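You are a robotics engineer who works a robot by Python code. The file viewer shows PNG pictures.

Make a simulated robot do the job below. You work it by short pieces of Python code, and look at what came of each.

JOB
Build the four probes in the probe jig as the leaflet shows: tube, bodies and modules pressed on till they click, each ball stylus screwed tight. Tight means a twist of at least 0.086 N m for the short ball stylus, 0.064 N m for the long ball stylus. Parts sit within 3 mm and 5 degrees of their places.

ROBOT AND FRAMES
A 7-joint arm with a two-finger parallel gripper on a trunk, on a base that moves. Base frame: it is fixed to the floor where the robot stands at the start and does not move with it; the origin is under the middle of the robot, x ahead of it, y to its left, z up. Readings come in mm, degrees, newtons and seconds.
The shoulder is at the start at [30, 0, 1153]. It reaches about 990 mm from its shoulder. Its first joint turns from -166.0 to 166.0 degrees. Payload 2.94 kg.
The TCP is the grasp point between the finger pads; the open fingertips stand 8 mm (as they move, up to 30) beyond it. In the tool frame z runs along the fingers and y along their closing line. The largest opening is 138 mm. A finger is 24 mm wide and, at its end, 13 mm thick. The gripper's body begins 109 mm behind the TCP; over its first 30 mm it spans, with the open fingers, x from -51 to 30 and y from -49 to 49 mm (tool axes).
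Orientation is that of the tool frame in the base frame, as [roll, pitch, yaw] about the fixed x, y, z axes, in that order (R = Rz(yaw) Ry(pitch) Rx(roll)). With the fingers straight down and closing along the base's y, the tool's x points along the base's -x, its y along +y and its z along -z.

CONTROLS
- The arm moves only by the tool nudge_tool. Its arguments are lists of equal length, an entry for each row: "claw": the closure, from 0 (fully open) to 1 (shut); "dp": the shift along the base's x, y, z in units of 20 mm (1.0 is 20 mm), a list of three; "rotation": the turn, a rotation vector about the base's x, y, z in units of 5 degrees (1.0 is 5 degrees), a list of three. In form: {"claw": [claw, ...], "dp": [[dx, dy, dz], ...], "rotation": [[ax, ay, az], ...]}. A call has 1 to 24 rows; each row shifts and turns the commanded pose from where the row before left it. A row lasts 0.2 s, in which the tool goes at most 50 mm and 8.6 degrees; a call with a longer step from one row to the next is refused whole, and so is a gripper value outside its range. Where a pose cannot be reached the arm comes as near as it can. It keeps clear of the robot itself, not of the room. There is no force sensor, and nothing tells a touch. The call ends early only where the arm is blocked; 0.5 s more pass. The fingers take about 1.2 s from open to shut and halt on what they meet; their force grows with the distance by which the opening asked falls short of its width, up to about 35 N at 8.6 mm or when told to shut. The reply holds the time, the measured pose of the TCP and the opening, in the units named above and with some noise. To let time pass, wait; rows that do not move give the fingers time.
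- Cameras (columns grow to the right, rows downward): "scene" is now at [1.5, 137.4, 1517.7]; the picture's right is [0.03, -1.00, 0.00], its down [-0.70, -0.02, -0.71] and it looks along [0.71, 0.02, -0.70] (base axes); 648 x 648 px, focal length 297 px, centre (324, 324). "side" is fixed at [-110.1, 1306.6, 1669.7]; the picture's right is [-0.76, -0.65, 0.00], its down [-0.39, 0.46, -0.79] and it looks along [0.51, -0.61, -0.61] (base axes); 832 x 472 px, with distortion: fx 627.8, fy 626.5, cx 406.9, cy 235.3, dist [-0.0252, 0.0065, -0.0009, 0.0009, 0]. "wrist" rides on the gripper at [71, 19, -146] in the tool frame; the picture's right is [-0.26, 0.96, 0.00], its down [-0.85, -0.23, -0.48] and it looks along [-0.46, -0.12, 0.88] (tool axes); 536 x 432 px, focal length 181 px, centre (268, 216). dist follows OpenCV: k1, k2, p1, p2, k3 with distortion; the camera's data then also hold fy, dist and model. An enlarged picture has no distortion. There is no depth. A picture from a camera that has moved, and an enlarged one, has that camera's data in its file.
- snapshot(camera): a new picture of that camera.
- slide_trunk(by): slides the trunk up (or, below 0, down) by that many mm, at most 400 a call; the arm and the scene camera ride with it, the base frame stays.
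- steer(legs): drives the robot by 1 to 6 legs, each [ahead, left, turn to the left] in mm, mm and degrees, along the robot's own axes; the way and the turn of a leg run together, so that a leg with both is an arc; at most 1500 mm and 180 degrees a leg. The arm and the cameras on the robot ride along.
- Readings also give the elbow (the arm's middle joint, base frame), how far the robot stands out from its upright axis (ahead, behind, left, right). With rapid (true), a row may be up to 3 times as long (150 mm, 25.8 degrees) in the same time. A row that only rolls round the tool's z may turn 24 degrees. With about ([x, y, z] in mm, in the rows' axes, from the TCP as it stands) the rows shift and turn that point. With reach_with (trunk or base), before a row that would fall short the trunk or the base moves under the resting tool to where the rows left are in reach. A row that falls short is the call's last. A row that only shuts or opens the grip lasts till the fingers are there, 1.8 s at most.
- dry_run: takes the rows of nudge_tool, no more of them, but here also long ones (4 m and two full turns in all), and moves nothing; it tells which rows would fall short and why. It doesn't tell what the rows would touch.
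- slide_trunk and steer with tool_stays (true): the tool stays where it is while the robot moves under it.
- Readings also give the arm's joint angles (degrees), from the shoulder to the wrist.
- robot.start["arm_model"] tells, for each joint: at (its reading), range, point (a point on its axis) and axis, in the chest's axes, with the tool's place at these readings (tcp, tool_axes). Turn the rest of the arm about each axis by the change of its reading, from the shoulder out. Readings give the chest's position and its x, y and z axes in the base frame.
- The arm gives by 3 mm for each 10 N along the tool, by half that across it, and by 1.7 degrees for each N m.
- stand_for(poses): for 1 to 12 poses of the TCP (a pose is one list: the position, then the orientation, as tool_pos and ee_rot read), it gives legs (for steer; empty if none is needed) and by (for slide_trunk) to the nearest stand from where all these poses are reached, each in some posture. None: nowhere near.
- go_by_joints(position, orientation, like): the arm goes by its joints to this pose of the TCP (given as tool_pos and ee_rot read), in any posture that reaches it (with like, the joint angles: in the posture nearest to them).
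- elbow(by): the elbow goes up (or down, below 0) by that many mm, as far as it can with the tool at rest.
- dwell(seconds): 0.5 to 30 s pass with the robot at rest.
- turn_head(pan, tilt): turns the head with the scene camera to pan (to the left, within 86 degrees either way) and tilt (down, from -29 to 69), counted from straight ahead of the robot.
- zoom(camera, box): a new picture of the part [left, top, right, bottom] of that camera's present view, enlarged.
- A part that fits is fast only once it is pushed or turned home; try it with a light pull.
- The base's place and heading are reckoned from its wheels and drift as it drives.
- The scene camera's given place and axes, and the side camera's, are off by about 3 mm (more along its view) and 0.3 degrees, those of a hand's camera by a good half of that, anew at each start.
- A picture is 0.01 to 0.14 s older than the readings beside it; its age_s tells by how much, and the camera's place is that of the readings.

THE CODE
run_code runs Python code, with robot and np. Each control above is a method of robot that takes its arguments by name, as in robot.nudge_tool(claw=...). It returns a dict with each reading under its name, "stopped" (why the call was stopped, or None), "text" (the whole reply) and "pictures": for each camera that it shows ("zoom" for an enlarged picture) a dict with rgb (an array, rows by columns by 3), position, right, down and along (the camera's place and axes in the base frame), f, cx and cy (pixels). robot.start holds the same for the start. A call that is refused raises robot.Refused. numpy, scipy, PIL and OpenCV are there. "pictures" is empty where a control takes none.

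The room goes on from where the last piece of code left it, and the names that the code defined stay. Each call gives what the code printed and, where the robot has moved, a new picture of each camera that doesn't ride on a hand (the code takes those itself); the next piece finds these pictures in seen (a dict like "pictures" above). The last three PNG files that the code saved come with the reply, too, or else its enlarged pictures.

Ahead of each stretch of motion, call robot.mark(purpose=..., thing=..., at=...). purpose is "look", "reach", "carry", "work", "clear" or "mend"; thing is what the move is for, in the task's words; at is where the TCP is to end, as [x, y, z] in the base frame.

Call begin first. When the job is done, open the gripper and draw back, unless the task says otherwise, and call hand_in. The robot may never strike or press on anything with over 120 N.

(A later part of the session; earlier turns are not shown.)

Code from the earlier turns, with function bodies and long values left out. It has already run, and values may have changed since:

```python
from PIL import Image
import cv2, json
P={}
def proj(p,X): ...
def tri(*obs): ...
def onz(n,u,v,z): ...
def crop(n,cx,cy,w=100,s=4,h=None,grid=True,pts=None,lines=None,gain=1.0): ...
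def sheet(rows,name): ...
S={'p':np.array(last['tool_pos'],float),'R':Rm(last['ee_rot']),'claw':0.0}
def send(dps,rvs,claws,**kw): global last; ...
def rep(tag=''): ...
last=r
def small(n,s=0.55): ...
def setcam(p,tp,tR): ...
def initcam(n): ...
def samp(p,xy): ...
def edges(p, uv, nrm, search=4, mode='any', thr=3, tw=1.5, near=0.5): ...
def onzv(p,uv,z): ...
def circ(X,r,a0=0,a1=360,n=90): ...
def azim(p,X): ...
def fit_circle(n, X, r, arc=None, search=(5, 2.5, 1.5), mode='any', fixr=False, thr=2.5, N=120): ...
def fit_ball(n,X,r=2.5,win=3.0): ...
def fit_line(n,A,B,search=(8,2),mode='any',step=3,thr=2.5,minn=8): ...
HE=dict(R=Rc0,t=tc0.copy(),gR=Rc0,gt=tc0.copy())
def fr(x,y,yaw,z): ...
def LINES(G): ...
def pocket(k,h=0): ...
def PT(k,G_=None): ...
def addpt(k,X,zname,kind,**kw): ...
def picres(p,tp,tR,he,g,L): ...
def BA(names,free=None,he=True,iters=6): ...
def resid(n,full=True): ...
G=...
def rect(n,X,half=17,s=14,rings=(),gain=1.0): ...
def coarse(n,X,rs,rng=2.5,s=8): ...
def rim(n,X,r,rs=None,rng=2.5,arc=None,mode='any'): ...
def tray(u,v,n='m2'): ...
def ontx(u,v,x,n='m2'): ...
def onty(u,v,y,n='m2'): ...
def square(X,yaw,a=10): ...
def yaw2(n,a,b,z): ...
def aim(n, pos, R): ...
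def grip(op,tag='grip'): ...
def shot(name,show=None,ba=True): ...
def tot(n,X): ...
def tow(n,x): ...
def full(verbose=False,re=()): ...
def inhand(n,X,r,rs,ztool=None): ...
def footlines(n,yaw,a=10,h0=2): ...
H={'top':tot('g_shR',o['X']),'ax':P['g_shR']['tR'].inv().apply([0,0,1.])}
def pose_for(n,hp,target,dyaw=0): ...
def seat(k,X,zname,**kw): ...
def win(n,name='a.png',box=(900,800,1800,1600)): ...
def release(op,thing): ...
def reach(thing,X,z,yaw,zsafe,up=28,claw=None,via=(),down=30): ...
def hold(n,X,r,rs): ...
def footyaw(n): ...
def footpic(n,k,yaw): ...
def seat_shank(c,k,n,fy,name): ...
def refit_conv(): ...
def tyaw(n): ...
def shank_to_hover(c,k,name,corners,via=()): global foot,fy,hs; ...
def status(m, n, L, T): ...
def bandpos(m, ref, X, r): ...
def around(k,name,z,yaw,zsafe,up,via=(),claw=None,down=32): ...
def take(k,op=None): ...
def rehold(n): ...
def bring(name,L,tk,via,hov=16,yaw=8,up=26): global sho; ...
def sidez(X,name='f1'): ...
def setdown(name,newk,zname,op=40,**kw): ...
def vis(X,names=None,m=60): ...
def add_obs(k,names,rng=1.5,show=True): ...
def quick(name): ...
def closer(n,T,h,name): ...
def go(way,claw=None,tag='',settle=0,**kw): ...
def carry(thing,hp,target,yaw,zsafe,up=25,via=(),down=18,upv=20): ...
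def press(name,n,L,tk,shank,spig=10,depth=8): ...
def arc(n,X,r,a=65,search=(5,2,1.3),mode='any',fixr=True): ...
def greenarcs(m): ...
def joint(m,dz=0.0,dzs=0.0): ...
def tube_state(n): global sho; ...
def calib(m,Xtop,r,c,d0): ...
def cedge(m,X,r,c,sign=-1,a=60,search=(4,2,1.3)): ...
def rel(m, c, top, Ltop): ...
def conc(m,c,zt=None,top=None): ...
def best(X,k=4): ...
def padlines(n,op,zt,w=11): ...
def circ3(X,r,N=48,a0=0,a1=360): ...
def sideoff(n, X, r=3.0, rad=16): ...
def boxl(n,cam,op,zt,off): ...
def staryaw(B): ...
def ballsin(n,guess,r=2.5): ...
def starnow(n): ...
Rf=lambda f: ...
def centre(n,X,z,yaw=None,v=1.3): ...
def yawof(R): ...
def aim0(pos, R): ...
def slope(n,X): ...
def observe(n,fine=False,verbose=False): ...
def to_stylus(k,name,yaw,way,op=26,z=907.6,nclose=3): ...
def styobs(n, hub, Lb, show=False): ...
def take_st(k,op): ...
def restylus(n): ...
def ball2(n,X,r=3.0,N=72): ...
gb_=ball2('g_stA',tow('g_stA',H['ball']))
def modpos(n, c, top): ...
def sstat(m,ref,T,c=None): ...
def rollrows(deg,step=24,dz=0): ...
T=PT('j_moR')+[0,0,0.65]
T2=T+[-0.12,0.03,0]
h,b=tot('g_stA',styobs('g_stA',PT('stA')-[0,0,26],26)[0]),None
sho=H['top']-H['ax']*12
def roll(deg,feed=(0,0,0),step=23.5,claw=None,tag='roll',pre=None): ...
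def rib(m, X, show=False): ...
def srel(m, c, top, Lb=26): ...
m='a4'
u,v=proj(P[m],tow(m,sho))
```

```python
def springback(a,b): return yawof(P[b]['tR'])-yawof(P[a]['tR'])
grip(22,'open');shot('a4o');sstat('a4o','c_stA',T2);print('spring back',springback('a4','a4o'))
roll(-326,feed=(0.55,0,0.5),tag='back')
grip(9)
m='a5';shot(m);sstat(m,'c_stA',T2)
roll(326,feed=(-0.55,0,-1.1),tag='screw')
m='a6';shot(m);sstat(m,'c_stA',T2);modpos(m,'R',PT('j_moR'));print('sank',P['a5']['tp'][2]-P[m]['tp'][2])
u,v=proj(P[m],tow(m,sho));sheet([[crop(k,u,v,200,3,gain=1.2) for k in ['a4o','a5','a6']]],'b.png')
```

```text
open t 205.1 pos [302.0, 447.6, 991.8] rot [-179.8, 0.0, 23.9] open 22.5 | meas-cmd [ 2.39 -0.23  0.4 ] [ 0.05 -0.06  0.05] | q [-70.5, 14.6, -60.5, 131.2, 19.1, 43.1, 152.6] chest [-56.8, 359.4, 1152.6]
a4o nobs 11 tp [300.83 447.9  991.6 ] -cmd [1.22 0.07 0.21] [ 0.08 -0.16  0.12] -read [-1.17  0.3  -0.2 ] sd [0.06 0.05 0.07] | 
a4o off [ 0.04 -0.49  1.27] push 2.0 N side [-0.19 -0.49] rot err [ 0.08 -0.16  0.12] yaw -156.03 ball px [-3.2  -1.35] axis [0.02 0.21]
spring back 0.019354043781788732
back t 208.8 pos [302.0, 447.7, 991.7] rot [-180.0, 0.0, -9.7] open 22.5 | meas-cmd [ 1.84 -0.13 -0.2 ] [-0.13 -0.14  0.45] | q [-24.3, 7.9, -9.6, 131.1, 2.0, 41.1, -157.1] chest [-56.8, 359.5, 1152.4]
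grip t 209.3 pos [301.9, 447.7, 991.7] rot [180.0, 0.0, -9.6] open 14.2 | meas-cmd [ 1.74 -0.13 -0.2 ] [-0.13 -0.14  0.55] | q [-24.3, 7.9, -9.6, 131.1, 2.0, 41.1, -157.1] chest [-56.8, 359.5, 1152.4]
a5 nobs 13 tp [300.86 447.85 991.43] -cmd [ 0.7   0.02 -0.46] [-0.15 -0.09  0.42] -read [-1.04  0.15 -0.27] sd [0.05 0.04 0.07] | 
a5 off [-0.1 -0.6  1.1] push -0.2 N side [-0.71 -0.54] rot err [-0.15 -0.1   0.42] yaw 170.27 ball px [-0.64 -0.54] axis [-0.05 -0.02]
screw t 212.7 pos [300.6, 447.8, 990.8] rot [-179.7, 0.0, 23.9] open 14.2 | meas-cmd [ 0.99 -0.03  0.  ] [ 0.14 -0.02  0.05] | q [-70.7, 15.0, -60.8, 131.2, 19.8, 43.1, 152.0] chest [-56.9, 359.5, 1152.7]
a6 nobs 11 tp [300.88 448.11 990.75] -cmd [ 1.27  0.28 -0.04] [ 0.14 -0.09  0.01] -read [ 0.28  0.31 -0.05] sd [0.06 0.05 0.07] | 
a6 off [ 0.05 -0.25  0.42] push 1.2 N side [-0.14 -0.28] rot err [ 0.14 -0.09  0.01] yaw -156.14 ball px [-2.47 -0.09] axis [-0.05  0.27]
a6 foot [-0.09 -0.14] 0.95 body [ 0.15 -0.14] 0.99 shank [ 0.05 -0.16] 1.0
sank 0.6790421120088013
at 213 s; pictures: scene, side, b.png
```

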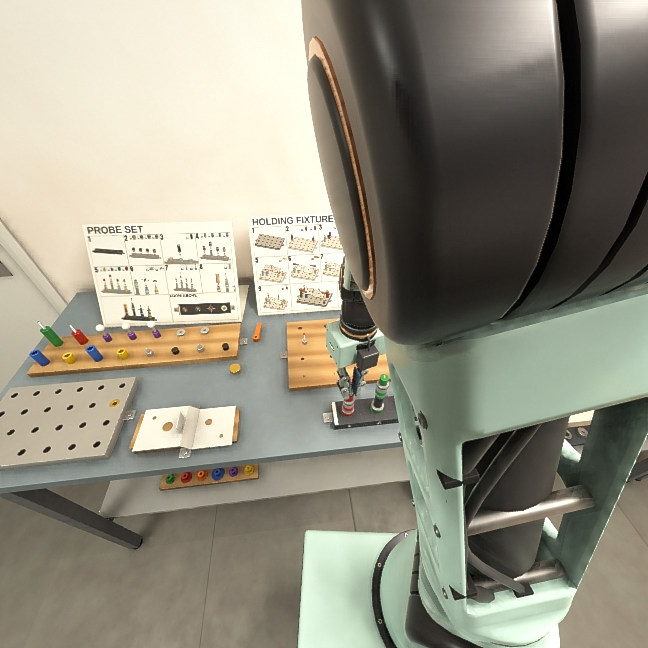

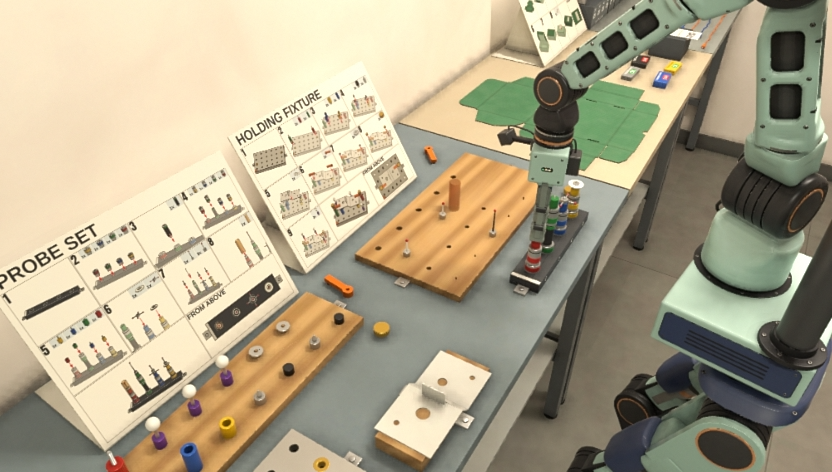

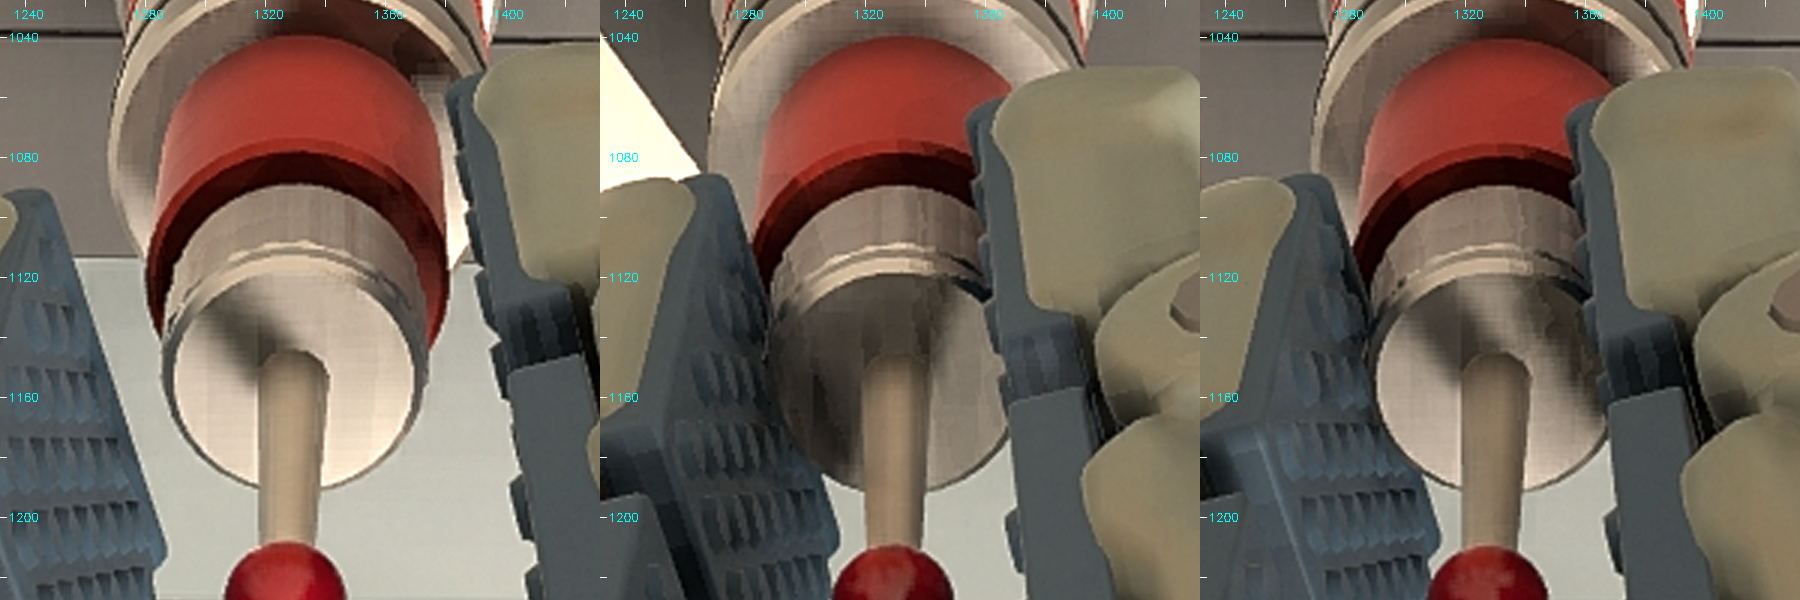

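```python
grip(22,'open');shot('a6o');sstat('a6o','c_stA',T2);print('spring back',springback('a6','a6o'))
roll(-326,feed=(0.55,0.3,0.55),tag='back')
grip(None)
m='a7';shot(m);sstat(m,'c_stA',T2)
roll(326,feed=(-0.55,-0.3,-1.05),tag='screw')
m='a8';shot(m);sstat(m,'c_stA',T2);modpos(m,'R',PT('j_moR'));print('sank',P['a7']['tp'][2]-P[m]['tp'][2])
u,v=proj(P[m],tow(m,sho));sheet([[crop(k,u,v,150,4,gain=1.2) for k in ['a6o','a7','a8']]],'b.png')
```

```text
open t 213.6 pos [299.8, 447.7, 989.9] rot [-179.7, 0.0, 23.9] open 22.4 | meas-cmd [ 0.19 -0.13 -0.9 ] [ 0.14 -0.02  0.05] | q [-70.5, 15.1, -60.7, 131.3, 19.9, 42.9, 151.9] chest [-56.8, 359.4, 1152.6]
a6o nobs 11 tp [300.81 447.99 989.74] -cmd [ 1.2   0.17 -1.06] [ 0.12 -0.13 -0.01] -read [ 1.01  0.29 -0.16] sd [0.05 0.05 0.07] | 
a6o off [-0.   -0.38 -0.6 ] push -2.2 N side [-0.21 -0.4 ] rot err [ 0.12 -0.13 -0.01] yaw -156.16 ball px [-2.61  3.27] axis [-0.01  0.25]
spring back -0.016525561114150378
back t 217.0 pos [299.9, 448.0, 990.4] rot [-180.0, 0.4, -10.0] open 22.4 | meas-cmd [-0.26 -0.13 -0.95] [-0.06  0.25  0.15] | q [-23.8, 8.3, -9.2, 130.9, 2.4, 41.2, -157.3] chest [-56.8, 359.4, 1152.6]
grip t 217.8 pos [299.9, 448.1, 990.4] rot [-179.8, 0.3, -9.9] open 13.9 | meas-cmd [-0.26 -0.03 -0.95] [0.12 0.12 0.25] | q [-23.9, 8.3, -9.2, 130.9, 2.3, 41.2, -157.2] chest [-56.8, 359.4, 1152.5]
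a7 nobs 13 tp [300.98 448.28 990.22] -cmd [ 0.82  0.16 -1.13] [-0.01  0.2   0.16] -read [ 1.08  0.18 -0.18] sd [0.05 0.04 0.07] | 
a7 off [-0.14 -0.09 -0.12] push -2.4 N side [-0.59 -0.41] rot err [-0.01  0.2   0.16] yaw 170.01 ball px [-1.99  3.14] axis [-0.34  0.12]
screw t 221.2 pos [299.7, 447.7, 989.7] rot [-179.7, -0.2, 23.8] open 13.9 | meas-cmd [ 0.09 -0.13 -0.6 ] [ 0.22 -0.2  -0.05] | q [-70.0, 14.8, -59.9, 131.3, 19.3, 42.6, 152.5] chest [-57.0, 359.4, 1152.6]
a8 nobs 11 tp [300.65 448.03 989.53] -cmd [ 1.04  0.2  -0.76] [ 0.09 -0.26  0.01] -read [ 0.95  0.33 -0.17] sd [0.05 0.05 0.07] | 
a8 off [-0.08 -0.36 -0.8 ] push -1.2 N side [-0.36 -0.36] rot err [ 0.09 -0.26  0.01] yaw -156.14 ball px [-2.05  2.02] axis [0.12 0.22]
a8 foot [-0.12 -0.18] 0.93 body [ 0.15 -0.16] 1.0 shank [ 0.08 -0.18] 0.96
sank 0.6847450524122678
at 221 s; pictures: scene, side, b.png
```

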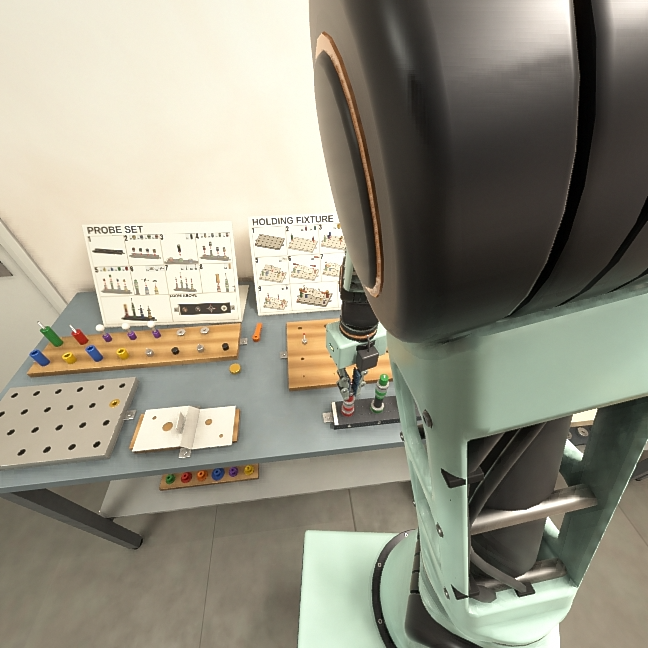

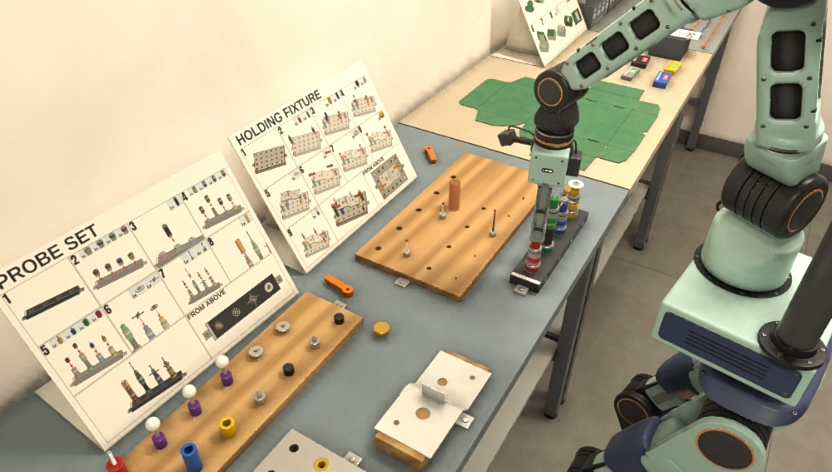

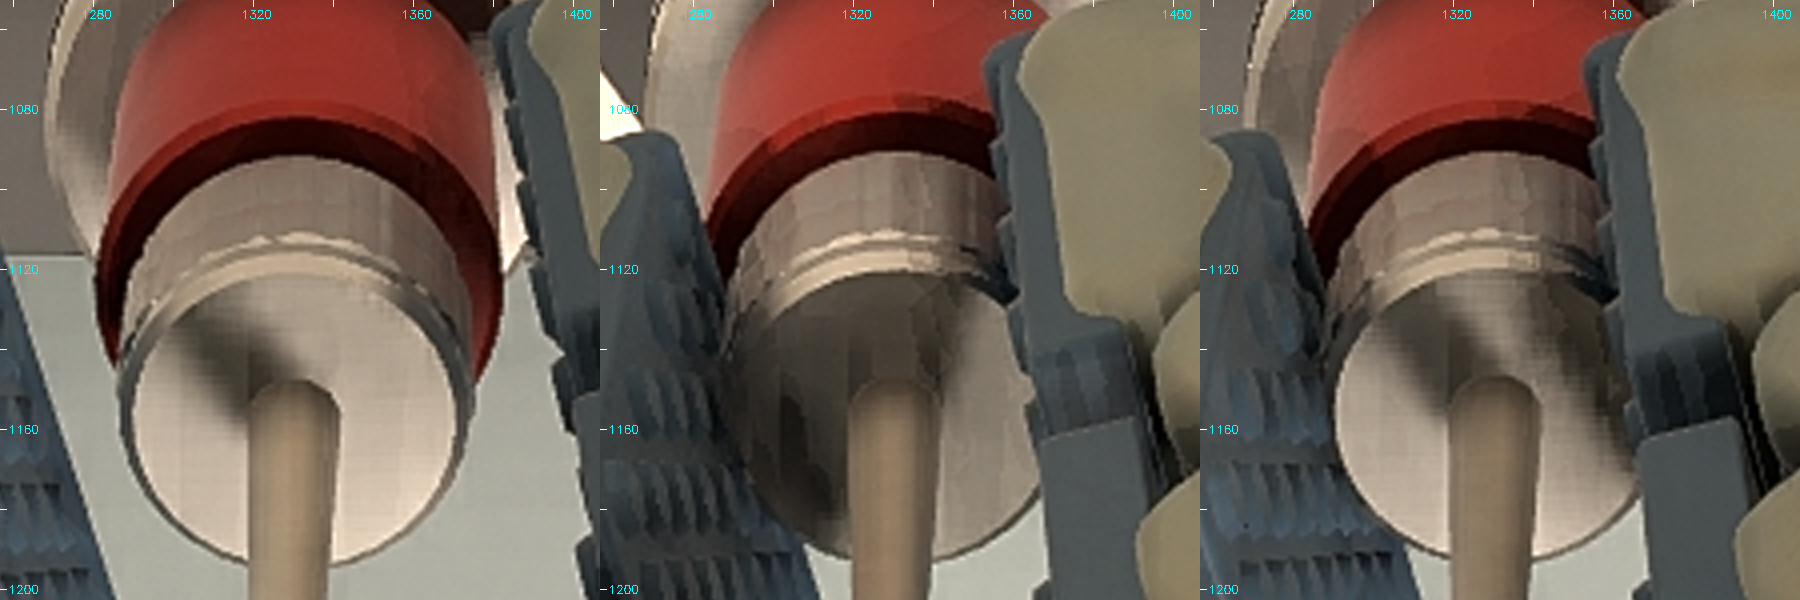

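```python
grip(22,'open');shot('a8o');sstat('a8o','c_stA',T2);print('spring back',springback('a8','a8o'))
roll(-200,feed=(0.45,0.25,1.0),tag='back')
grip(None)
m='a9';shot(m);sstat(m,'c_stA',T2)
roll(200,feed=(-0.35,-0.1,-0.6),tag='screw')
m='a10';shot(m);sstat(m,'c_stA',T2);modpos(m,'R',PT('j_moR'));print('sank',P['a9']['tp'][2]-P[m]['tp'][2])
u,v=proj(P[m],tow(m,sho));sheet([[crop(k,u,v,150,4,gain=1.2) for k in ['a8o','a9','a10']]],'b.png')
```

```text
open t 221.7 pos [300.2, 447.8, 988.7] rot [-179.7, -0.3, 23.6] open 22.0 | meas-cmd [ 0.59 -0.03 -1.6 ] [ 0.26 -0.3  -0.25] | q [-69.9, 14.9, -59.8, 131.4, 19.5, 42.5, 152.5] chest [-56.8, 359.4, 1152.5]
a8o nobs 11 tp [300.58 448.   988.5 ] -cmd [ 0.97  0.17 -1.79] [ 0.08 -0.24 -0.17] -read [ 0.38  0.2  -0.2 ] sd [0.05 0.05 0.07] | 
a8o off [-0.17 -0.4  -1.83] push -4.6 N side [-0.44 -0.39] rot err [ 0.07 -0.24 -0.17] yaw -156.32 ball px [-1.55  5.34] axis [0.1  0.21]
spring back -0.18252369685217218
back t 224.2 pos [299.6, 447.7, 990.3] rot [179.7, -0.1, -135.9] open 22.0 | meas-cmd [-0.46 -0.38 -1.  ] [0.02 0.14 0.25] | q [-39.2, 8.9, -25.6, 131.1, 6.1, 41.3, -35.0] chest [-56.8, 359.4, 1152.4]
grip t 224.9 pos [299.6, 448.1, 990.0] rot [179.7, -0.1, -136.0] open 14.4 | meas-cmd [-0.46  0.02 -1.3 ] [0.02 0.14 0.15] | q [-39.2, 8.9, -25.6, 131.0, 6.1, 41.3, -34.9] chest [-56.8, 359.4, 1152.4]
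a9 nobs 15 tp [300.06 447.58 989.91] -cmd [-0.   -0.49 -1.38] [0.03 0.17 0.19] -read [ 0.46 -0.52 -0.09] sd [0.06 0.05 0.08] | 
a9 off [-0.92 -0.32 -0.42] push -3.3 N side [-1.41 -1.05] rot err [0.03 0.17 0.19] yaw 44.04 ball px [3.88 7.99] axis [-0.32  0.16]
screw t 227.6 pos [301.1, 448.5, 988.6] rot [-179.8, -0.1, 23.8] open 14.4 | meas-cmd [ 1.39  0.52 -2.1 ] [ 0.09 -0.15 -0.05] | q [-70.3, 15.1, -60.3, 131.2, 19.6, 42.8, 152.3] chest [-56.8, 359.5, 1152.7]
a10 nobs 11 tp [301.37 448.11 989.66] -cmd [ 1.66  0.13 -1.04] [-0.01 -0.22 -0.05] -read [ 0.27 -0.39  1.06] sd [0.05 0.05 0.07] | 
a10 off [ 0.61 -0.33 -0.68] push -2.1 N side [ 0.25 -0.43] rot err [-0.01 -0.22 -0.05] yaw -156.20 ball px [3.64 9.68] axis [0.08 0.12]
a10 foot [-0.57 -0.38] 0.84 body [-0.09 -0.2 ] 1.0 shank [-0.06 -0.16] 0.96
sank 0.25474147035640726
at 228 s; pictures: scene, side, b.png
```

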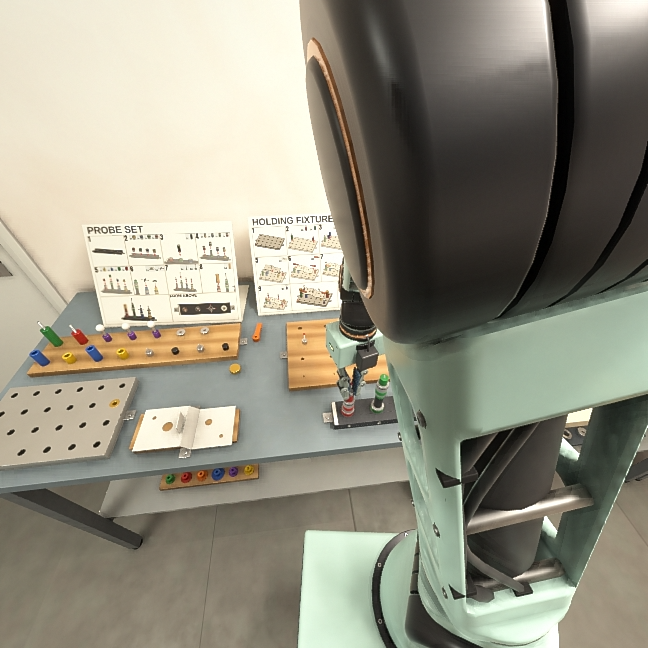

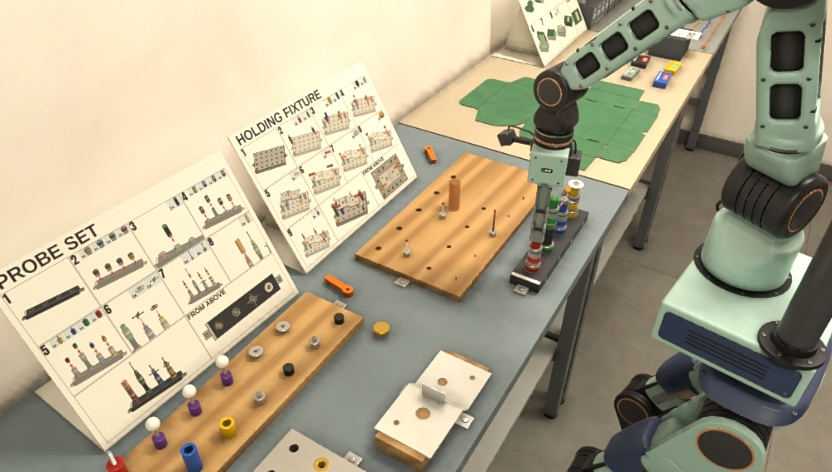

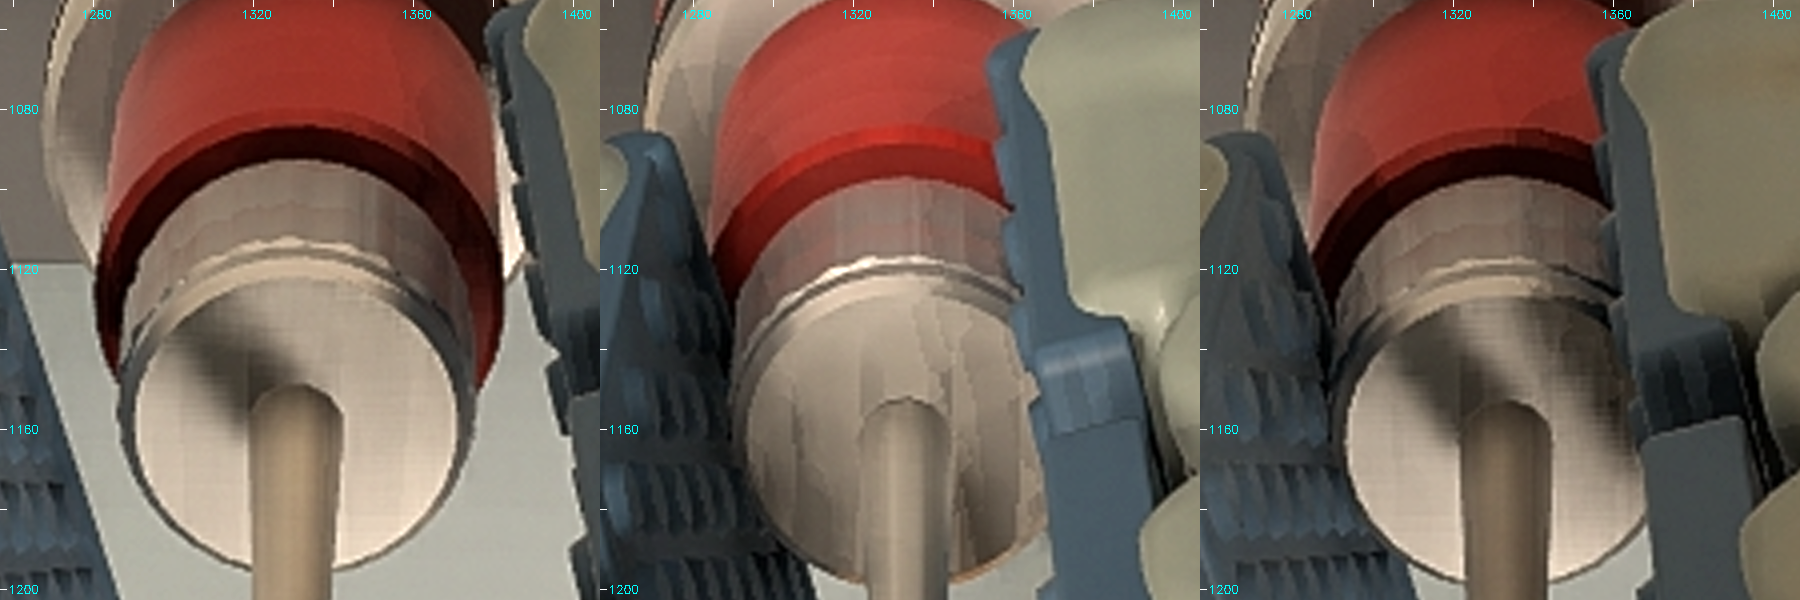

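```python
def ballz(ns,X):
    obs=[(n_,*ball2(n_,X)['uv']) for n_ in ns];return tri(*obs)
def hubz(ns,X,r=6.68):
    obs=[]
    for n_ in ns:
        o=fit_circle(n_,X,r,search=(4,2,1.2),fixr=True,N=160);obs.append((n_,*proj(P[n_],o['X'])))
    return tri(*obs)
Xb=np.array([300.9,448.2,997.0])
print('ball',ballz(['a8o','a9'],Xb),'hub',hubz(['a8o','a9'],Xb-[0,0,26]),'seat',T)
def modrim(n_,X):
    o=fit_circle(n_,X,8.35,arc=(-50,50),search=(3,1.5,1.2),fixr=True,N=240,thr=2);return o
for n_ in ['p_stA','a1','a2','a2o','a3','a4','a4o','a5','a6','a6o','a7','a8','a8o','a9','a10']:
    mo=modrim(n_,T);b=onz(n_,*ball2(n_,tow(n_,H['ball']))['uv'],997.0);ob=fit_circle(n_,np.r_[tow(n_,H['top'])[:2],971.0+max(0,tow(n_,H['top'])[2]-971)],6.68,search=(8,3,1.2),fixr=True,N=160)
    hb=onz(n_,*proj(P[n_],ob['X']),971.0)
    c=P[n_]['position'];d=(T-c)[:2];d/=np.linalg.norm(d);e=np.array([-d[1],d[0]])
    print(n_,'mod',(mo['X']-T)[:2].round(2),round(mo['frac'],2),'| hub-mod along %.2f across %.2f'%((hb-mo['X'])[:2]@d,(hb-mo['X'])[:2]@e),'| ball-mod along %.2f across %.2f'%((b-mo['X'])[:2]@d,(b-mo['X'])[:2]@e),'slopes %.2f %.2f'%(slope(n_,hb),slope(n_,b)))
print(ballz(['o_boY','o_star','o_boG'],PT('stB')),hubz(['o_boY','o_star'],PT('stB')-[0,0,26]),G['z_hole'],G['z_star'],G['z_mo'],G['z_jmo'],G['z_jbo'],G['z_bo'])
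```

```text
ball (array([300.67, 448.35, 997.1 ]), [0.35, 0.35]) hub (array([300.82, 448.37, 971.08]), [0.35, 0.35]) seat [300.88 448.22 958.99]
p_stA mod [ 0.19 -0.27] 0.83 | hub-mod along 1.38 across 0.10 | ball-mod along 1.40 across 0.06 slopes 0.45 0.54
a1 mod [-0.43  0.16] 0.79 | hub-mod along 1.16 across 0.12 | ball-mod along 1.11 across 0.13 slopes 0.45 0.54
a2 mod [ 0.22 -0.07] 0.82 | hub-mod along 0.90 across -0.01 | ball-mod along 0.99 across -0.15 slopes 0.45 0.54
a2o mod [ 0.12 -0.19] 0.98 | hub-mod along 0.97 across -0.03 | ball-mod along 1.10 across -0.09 slopes 0.46 0.54
a3 mod [ 0.08 -0.26] 0.83 | hub-mod along 1.14 across 0.04 | ball-mod along 1.13 across -0.08 slopes 0.46 0.54
a4 mod [0.18 0.52] 0.29 | hub-mod along 0.20 across 0.57 | ball-mod along -0.01 across 0.40 slopes 0.45 0.53
a4o mod [ 0.18 -0.12] 0.98 | hub-mod along 0.59 across -0.01 | ball-mod along 0.67 across -0.08 slopes 0.45 0.54
a5 mod [ 0.14 -0.54] 0.8 | hub-mod along 0.78 across 0.07 | ball-mod along 0.65 across 0.01 slopes 0.46 0.54
a6 mod [ 0.25 -0.07] 0.77 | hub-mod along 0.45 across 0.02 | ball-mod along 0.41 across -0.12 slopes 0.46 0.54
a6o mod [ 0.17 -0.13] 0.91 | hub-mod along 0.41 across -0.01 | ball-mod along 0.41 across -0.07 slopes 0.46 0.54
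a7 mod [ 0.16 -0.12] 0.76 | hub-mod along 0.61 across -0.19 | ball-mod along 0.48 across -0.22 slopes 0.46 0.55
a8 mod [ 0.12 -0.13] 0.79 | hub-mod along 0.23 across 0.09 | ball-mod along 0.21 across -0.05 slopes 0.45 0.54
a8o mod [ 0.08 -0.19] 0.94 | hub-mod along 0.24 across 0.03 | ball-mod along 0.22 across 0.00 slopes 0.46 0.54
a9 mod [-0.27  0.24] 0.73 | hub-mod along -0.11 across -0.77 | ball-mod along 0.13 across 0.22 slopes 0.46 0.54
a10 mod [ 0.43 -0.35] 0.79 | hub-mod along 1.03 across 0.33 | ball-mod along 1.07 across 0.54 slopes 0.46 0.55
(array([542.72, 416.25, 913.73]), [0.01, 0.01, 0.01]) (array([542.78, 416.21, 887.71]), [0.03, 0.03]) 874.7423639490585 883.7176330517134 895.089965510422 958.3430805010837 938.9472594608789 913.7263950410295
at 228 s; pictures: none, as the robot has not moved
```

```python
def gapof(n_,T,Lb=26,r=8.35):
    # hub and ball against the module's top edge, taken as concentric
    o=fit_circle(n_,T,r,arc=(-50,50),search=(2.2,1.5,1.2),fixr=True,N=240,thr=2)
    X=np.r_[o['X'][:2],T[2]+12+Lb];b=onz(n_,*ball2(n_,X)['uv'],X[2]);ob=fit_circle(n_,X-[0,0,Lb],6.68,search=(6,3,1.2),fixr=True,N=160)
    c=P[n_]['position'];d=(T-c)[:2];d/=np.linalg.norm(d)
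    print(n_,'gap by hub %.2f by ball %.2f'%((ob['X']-o['X'])[:2]@d/slope(n_,ob['X']),(b-o['X'])[:2]@d/slope(n_,b)),'mod',(o['X']-T)[:2].round(2),round(o['frac'],2))
grip(22,'open');shot('a10o');sstat('a10o','c_stA',T2);print('spring back',springback('a10','a10o'))
for n_ in ['a2o','a4o','a6o','a8o','a10o']: gapof(n_,T+[0.12,-0.15,0])
roll(-160,feed=(0.75,0.4,0.8),tag='back')
m='a11o';shot(m);sstat(m,'c_stA',T2);gapof(m,T+[0,-0.15,0]);print(ballz(['a10o','a11o'],Xb),hubz(['a10o','a11o'],Xb-[0,0,26]))
u,v=proj(P[m],tow(m,sho));sheet([[crop(k,u,v,150,4,gain=1.2) for k in ['a10','a10o','a11o']]],'b.png');sidez(T,'f1')
```

```text
open t 228.1 pos [300.1, 446.4, 989.1] rot [-179.9, -0.1, 23.7] open 22.4 | meas-cmd [ 0.39 -1.58 -1.6 ] [ 0.   -0.19 -0.15] | q [-70.4, 15.1, -60.3, 131.5, 19.7, 42.6, 152.4] chest [-56.8, 359.5, 1152.6]
a10o nobs 11 tp [300.22 447.97 988.52] -cmd [ 0.51 -0.01 -2.18] [-0.02 -0.19 -0.19] -read [ 0.12  1.57 -0.58] sd [0.05 0.05 0.07] | 
a10o off [-0.56 -0.48 -1.82] push -5.9 N side [-0.9  -0.57] rot err [-0.02 -0.19 -0.19] yaw -156.33 ball px [2.83 2.03] axis [0.04 0.11]
spring back -0.13442702253442462
a2o gap by hub 2.17 by ball 2.04 mod [-0.   -0.04] 0.98
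a4o gap by hub 1.47 by ball 1.25 mod [0.06 0.03] 0.98
a6o gap by hub 0.92 by ball 0.75 mod [0.05 0.02] 0.91
a8o gap by hub 0.54 by ball 0.42 mod [-0.04 -0.04] 0.94
a10o gap by hub -0.18 by ball 0.11 mod [ 0.02 -0.26] 1.0
back t 230.2 pos [300.5, 448.8, 988.8] rot [179.9, -0.2, -175.6] open 22.4 | meas-cmd [ 0.04  0.42 -2.7 ] [-0.04  0.06  0.55] | q [-41.7, 9.3, -28.3, 131.0, 6.9, 41.0, 4.0] chest [-56.8, 359.5, 1152.7]
a11o nobs 15 tp [301.02 448.08 989.12] -cmd [ 0.56 -0.3  -2.37] [ 0.03 -0.03  0.51] -read [ 0.52 -0.72  0.32] sd [0.06 0.05 0.08] | 
a11o off [ 0.33  0.14 -1.21] push -6.6 N side [-0.85 -0.86] rot err [ 0.03 -0.03  0.51] yaw 4.36 ball px [-5.89  5.86] axis [-0.11  0.16]
a11o gap by hub 0.40 by ball 0.40 mod [ 0.14 -0.28] 1.0
(array([301.08, 447.43, 997.13]), [0.02, 0.02]) (array([301.13, 447.7 , 971.07]), [0.08, 0.08])
at 230 s; pictures: scene, side, b.png, f1.png
```

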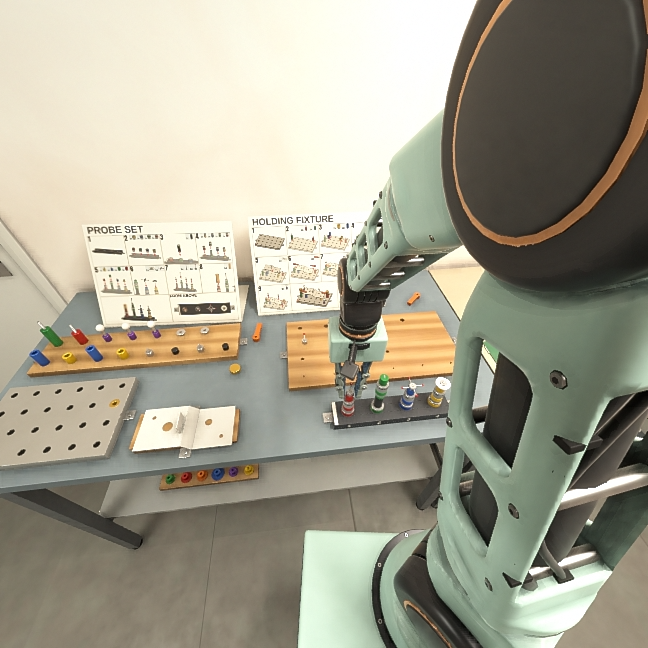

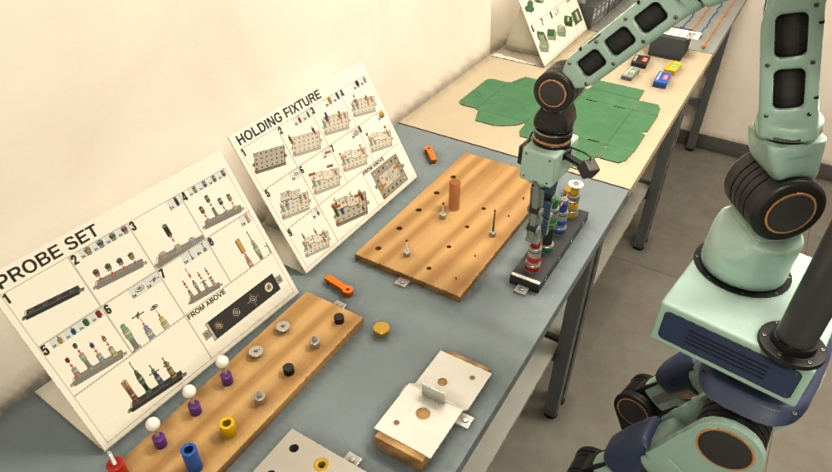

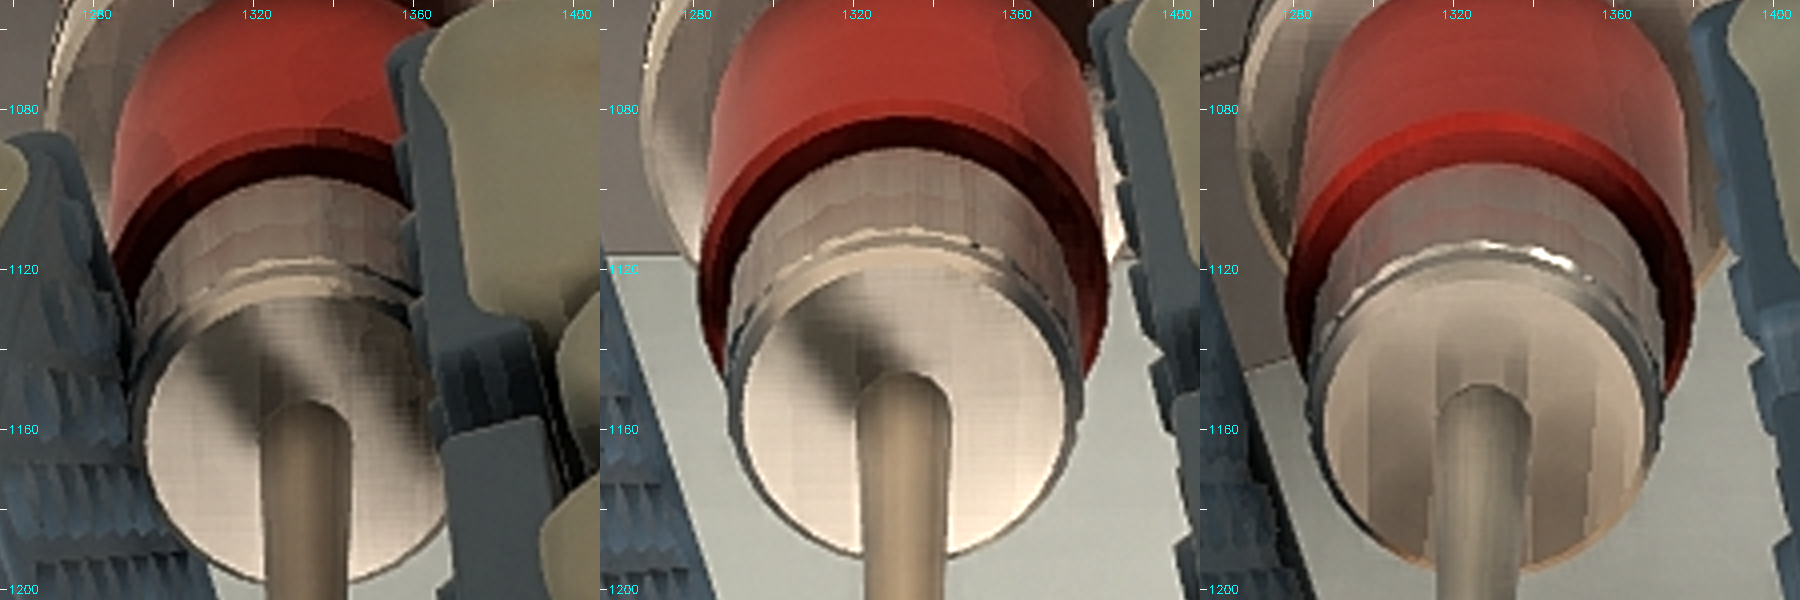

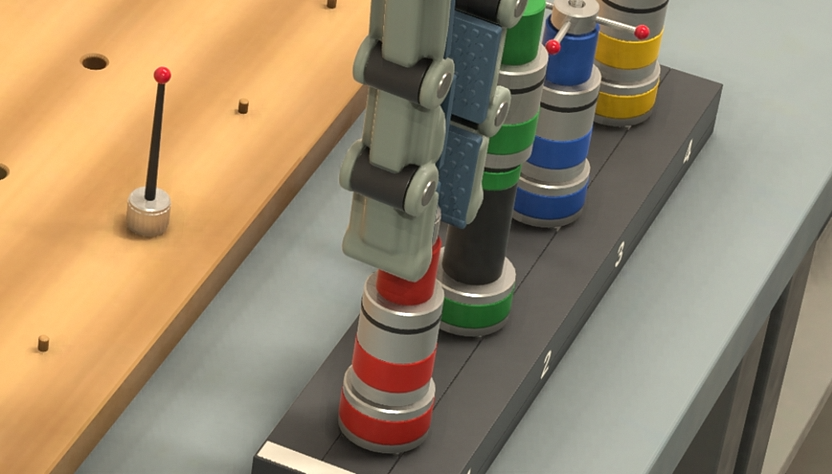

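```python
go([(S['p']+[0,0,1.4],None,1.4)],tag='up')
grip(None)
m='a11';shot(m);sstat(m,'c_stA',T2)
roll(160,feed=(-0.55,-0.3,-0.5),tag='screw')
m='a12';shot(m);sstat(m,'c_stA',T2);modpos(m,'R',PT('j_moR'));print('sank',P['a11']['tp'][2]-P[m]['tp'][2])
u,v=proj(P[m],tow(m,sho));sheet([[crop(k,u,v,150,4,gain=1.2) for k in ['a11o','a11','a12']]],'b.png')
```

```text
up t 230.6 pos [300.5, 448.1, 991.6] rot [179.9, -0.2, -175.7] open 22.4 | meas-cmd [ 0.04 -0.28 -1.3 ] [-0.04  0.06  0.45] | q [-41.9, 9.0, -28.4, 130.9, 6.7, 41.4, 4.4] chest [-56.9, 359.4, 1152.7]
grip t 231.4 pos [300.6, 448.1, 991.5] rot [179.9, -0.2, -175.7] open 14.4 | meas-cmd [ 0.14 -0.28 -1.4 ] [-0.04  0.06  0.45] | q [-41.8, 9.0, -28.4, 130.9, 6.7, 41.3, 4.4] chest [-56.8, 359.4, 1152.7]
a11 nobs 15 tp [300.87 448.08 991.15] -cmd [ 0.41 -0.3  -1.75] [ 0.05 -0.02  0.34] -read [ 0.27 -0.02 -0.35] sd [0.06 0.05 0.08] | 
a11 off [0.17 0.15 0.81] push -4.5 N side [-1.   -0.86] rot err [ 0.05 -0.02  0.34] yaw 4.19 ball px [-0.26 -0.83] axis [-0.12  0.18]
screw t 233.5 pos [300.4, 448.0, 991.4] rot [-179.8, 0.1, 23.9] open 14.4 | meas-cmd [ 0.49 -0.08 -1.  ] [0.01 0.03 0.05] | q [-69.0, 14.2, -58.6, 131.0, 18.0, 42.9, 153.7] chest [-57.0, 359.4, 1152.3]
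a12 nobs 11 tp [301.19 448.48 991.05] -cmd [ 1.28  0.4  -1.35] [-0.12 -0.14  0.11] -read [ 0.79  0.48 -0.35] sd [0.06 0.05 0.07] | 
a12 off [ 0.39 -0.02  0.71] push -3.1 N side [-0.13 -0.16] rot err [-0.12 -0.14  0.11] yaw -156.04 ball px [-0.45 -1.47] axis [0.   0.01]
a12 foot [-0.1   0.01] 0.93 body [ 0.16 -0.06] 1.0 shank [ 0.06 -0.13] 0.99
sank 0.10122660341369283
at 233 s; pictures: scene, side, b.png
```

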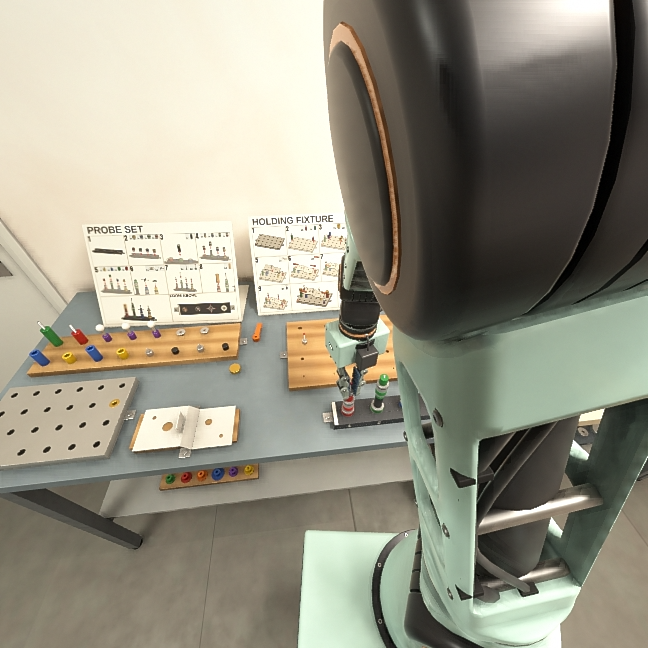

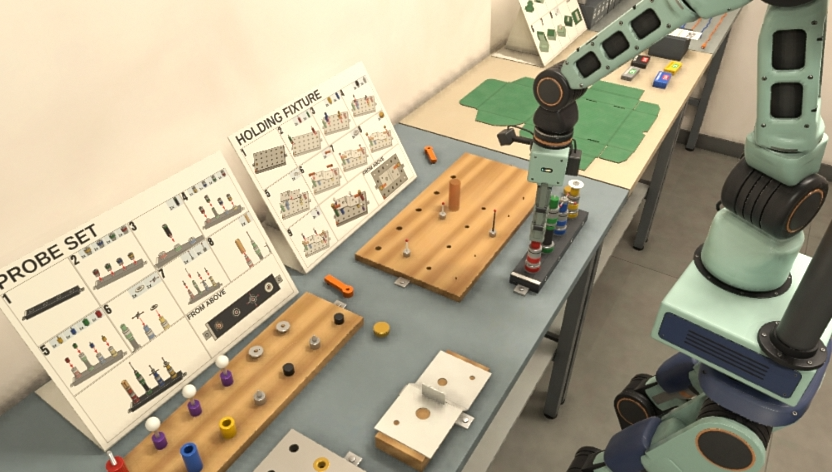

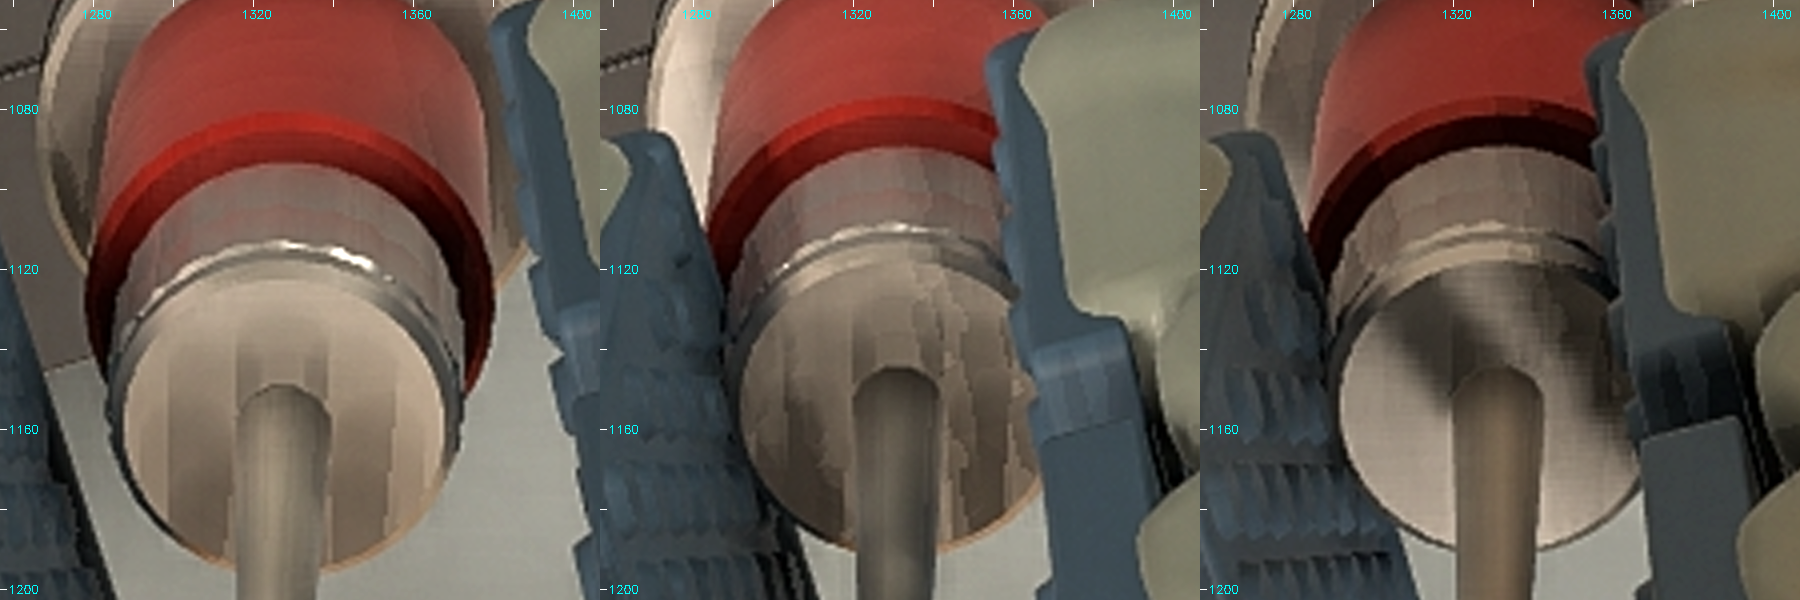

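```python
def hubfit(n_,Xg):
    ob=fit_circle(n_,Xg,6.68,search=(8,3,1.2),fixr=True,N=160);return ob['X']
def unwrap(n_,Xh,a0=-60,a1=75,s=6,z0=0.5,z1=11.5,r=7.6,rows=90):
    p=P[n_];ex=p['tR'].apply([1.,0,0]);ey=p['tR'].apply([0,1.,0]);a=np.radians(np.arange(a0*s,a1*s)/s);z=np.linspace(z0,z1,rows)
    Q=Xh+r*(np.cos(a)[None,:,None]*ex+np.sin(a)[None,:,None]*ey)-z[:,None,None]*np.array([0,0,1.])
    uv=proj(p,Q.reshape(-1,3)).reshape(len(z),len(a),2).astype(np.float32)
    return cv2.remap(p['rgb'],uv[...,0],uv[...,1],cv2.INTER_CUBIC),np.degrees(a),z
def norm8(im):
    g=im.astype(float);lo,hi=np.percentile(g,[2,99]);return np.clip((g-lo)/(hi-lo)*255,0,255).astype(np.uint8)
rows=[];UW={}
for n_,zt in [('p_stA',973.6),('a1',973.3),('a2',973),('a3',973),('a4',972.3),('a5',972.3),('a6',971.8),('a7',971.8),('a8',971.4),('a9',971.4),('a10',971.1),('a11',971.1),('a12',971.0)]:
    Xh=hubfit(n_,np.r_[tow(n_,H['top'])[:2]+ (tow(n_,H['top']+[-0.9,0,0])-tow(n_,H['top']))[:2]*(n_ in('a9','a10')),zt]);im,a,z=unwrap(n_,Xh,-50,60,s=10,z0=-0.5);UW[n_]=(im,a,z)
    im=np.ascontiguousarray(norm8(im));cv2.putText(im,n_,(5,80),0,0.6,(0,255,255),1)
    for t in range(-45,60,15): cv2.line(im,((t+50)*10,82),((t+50)*10,90),(0,255,0),1)
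    rows.append([im])
sheet(rows,'a.png')
```

```text
at 233 s; pictures: a.png
```

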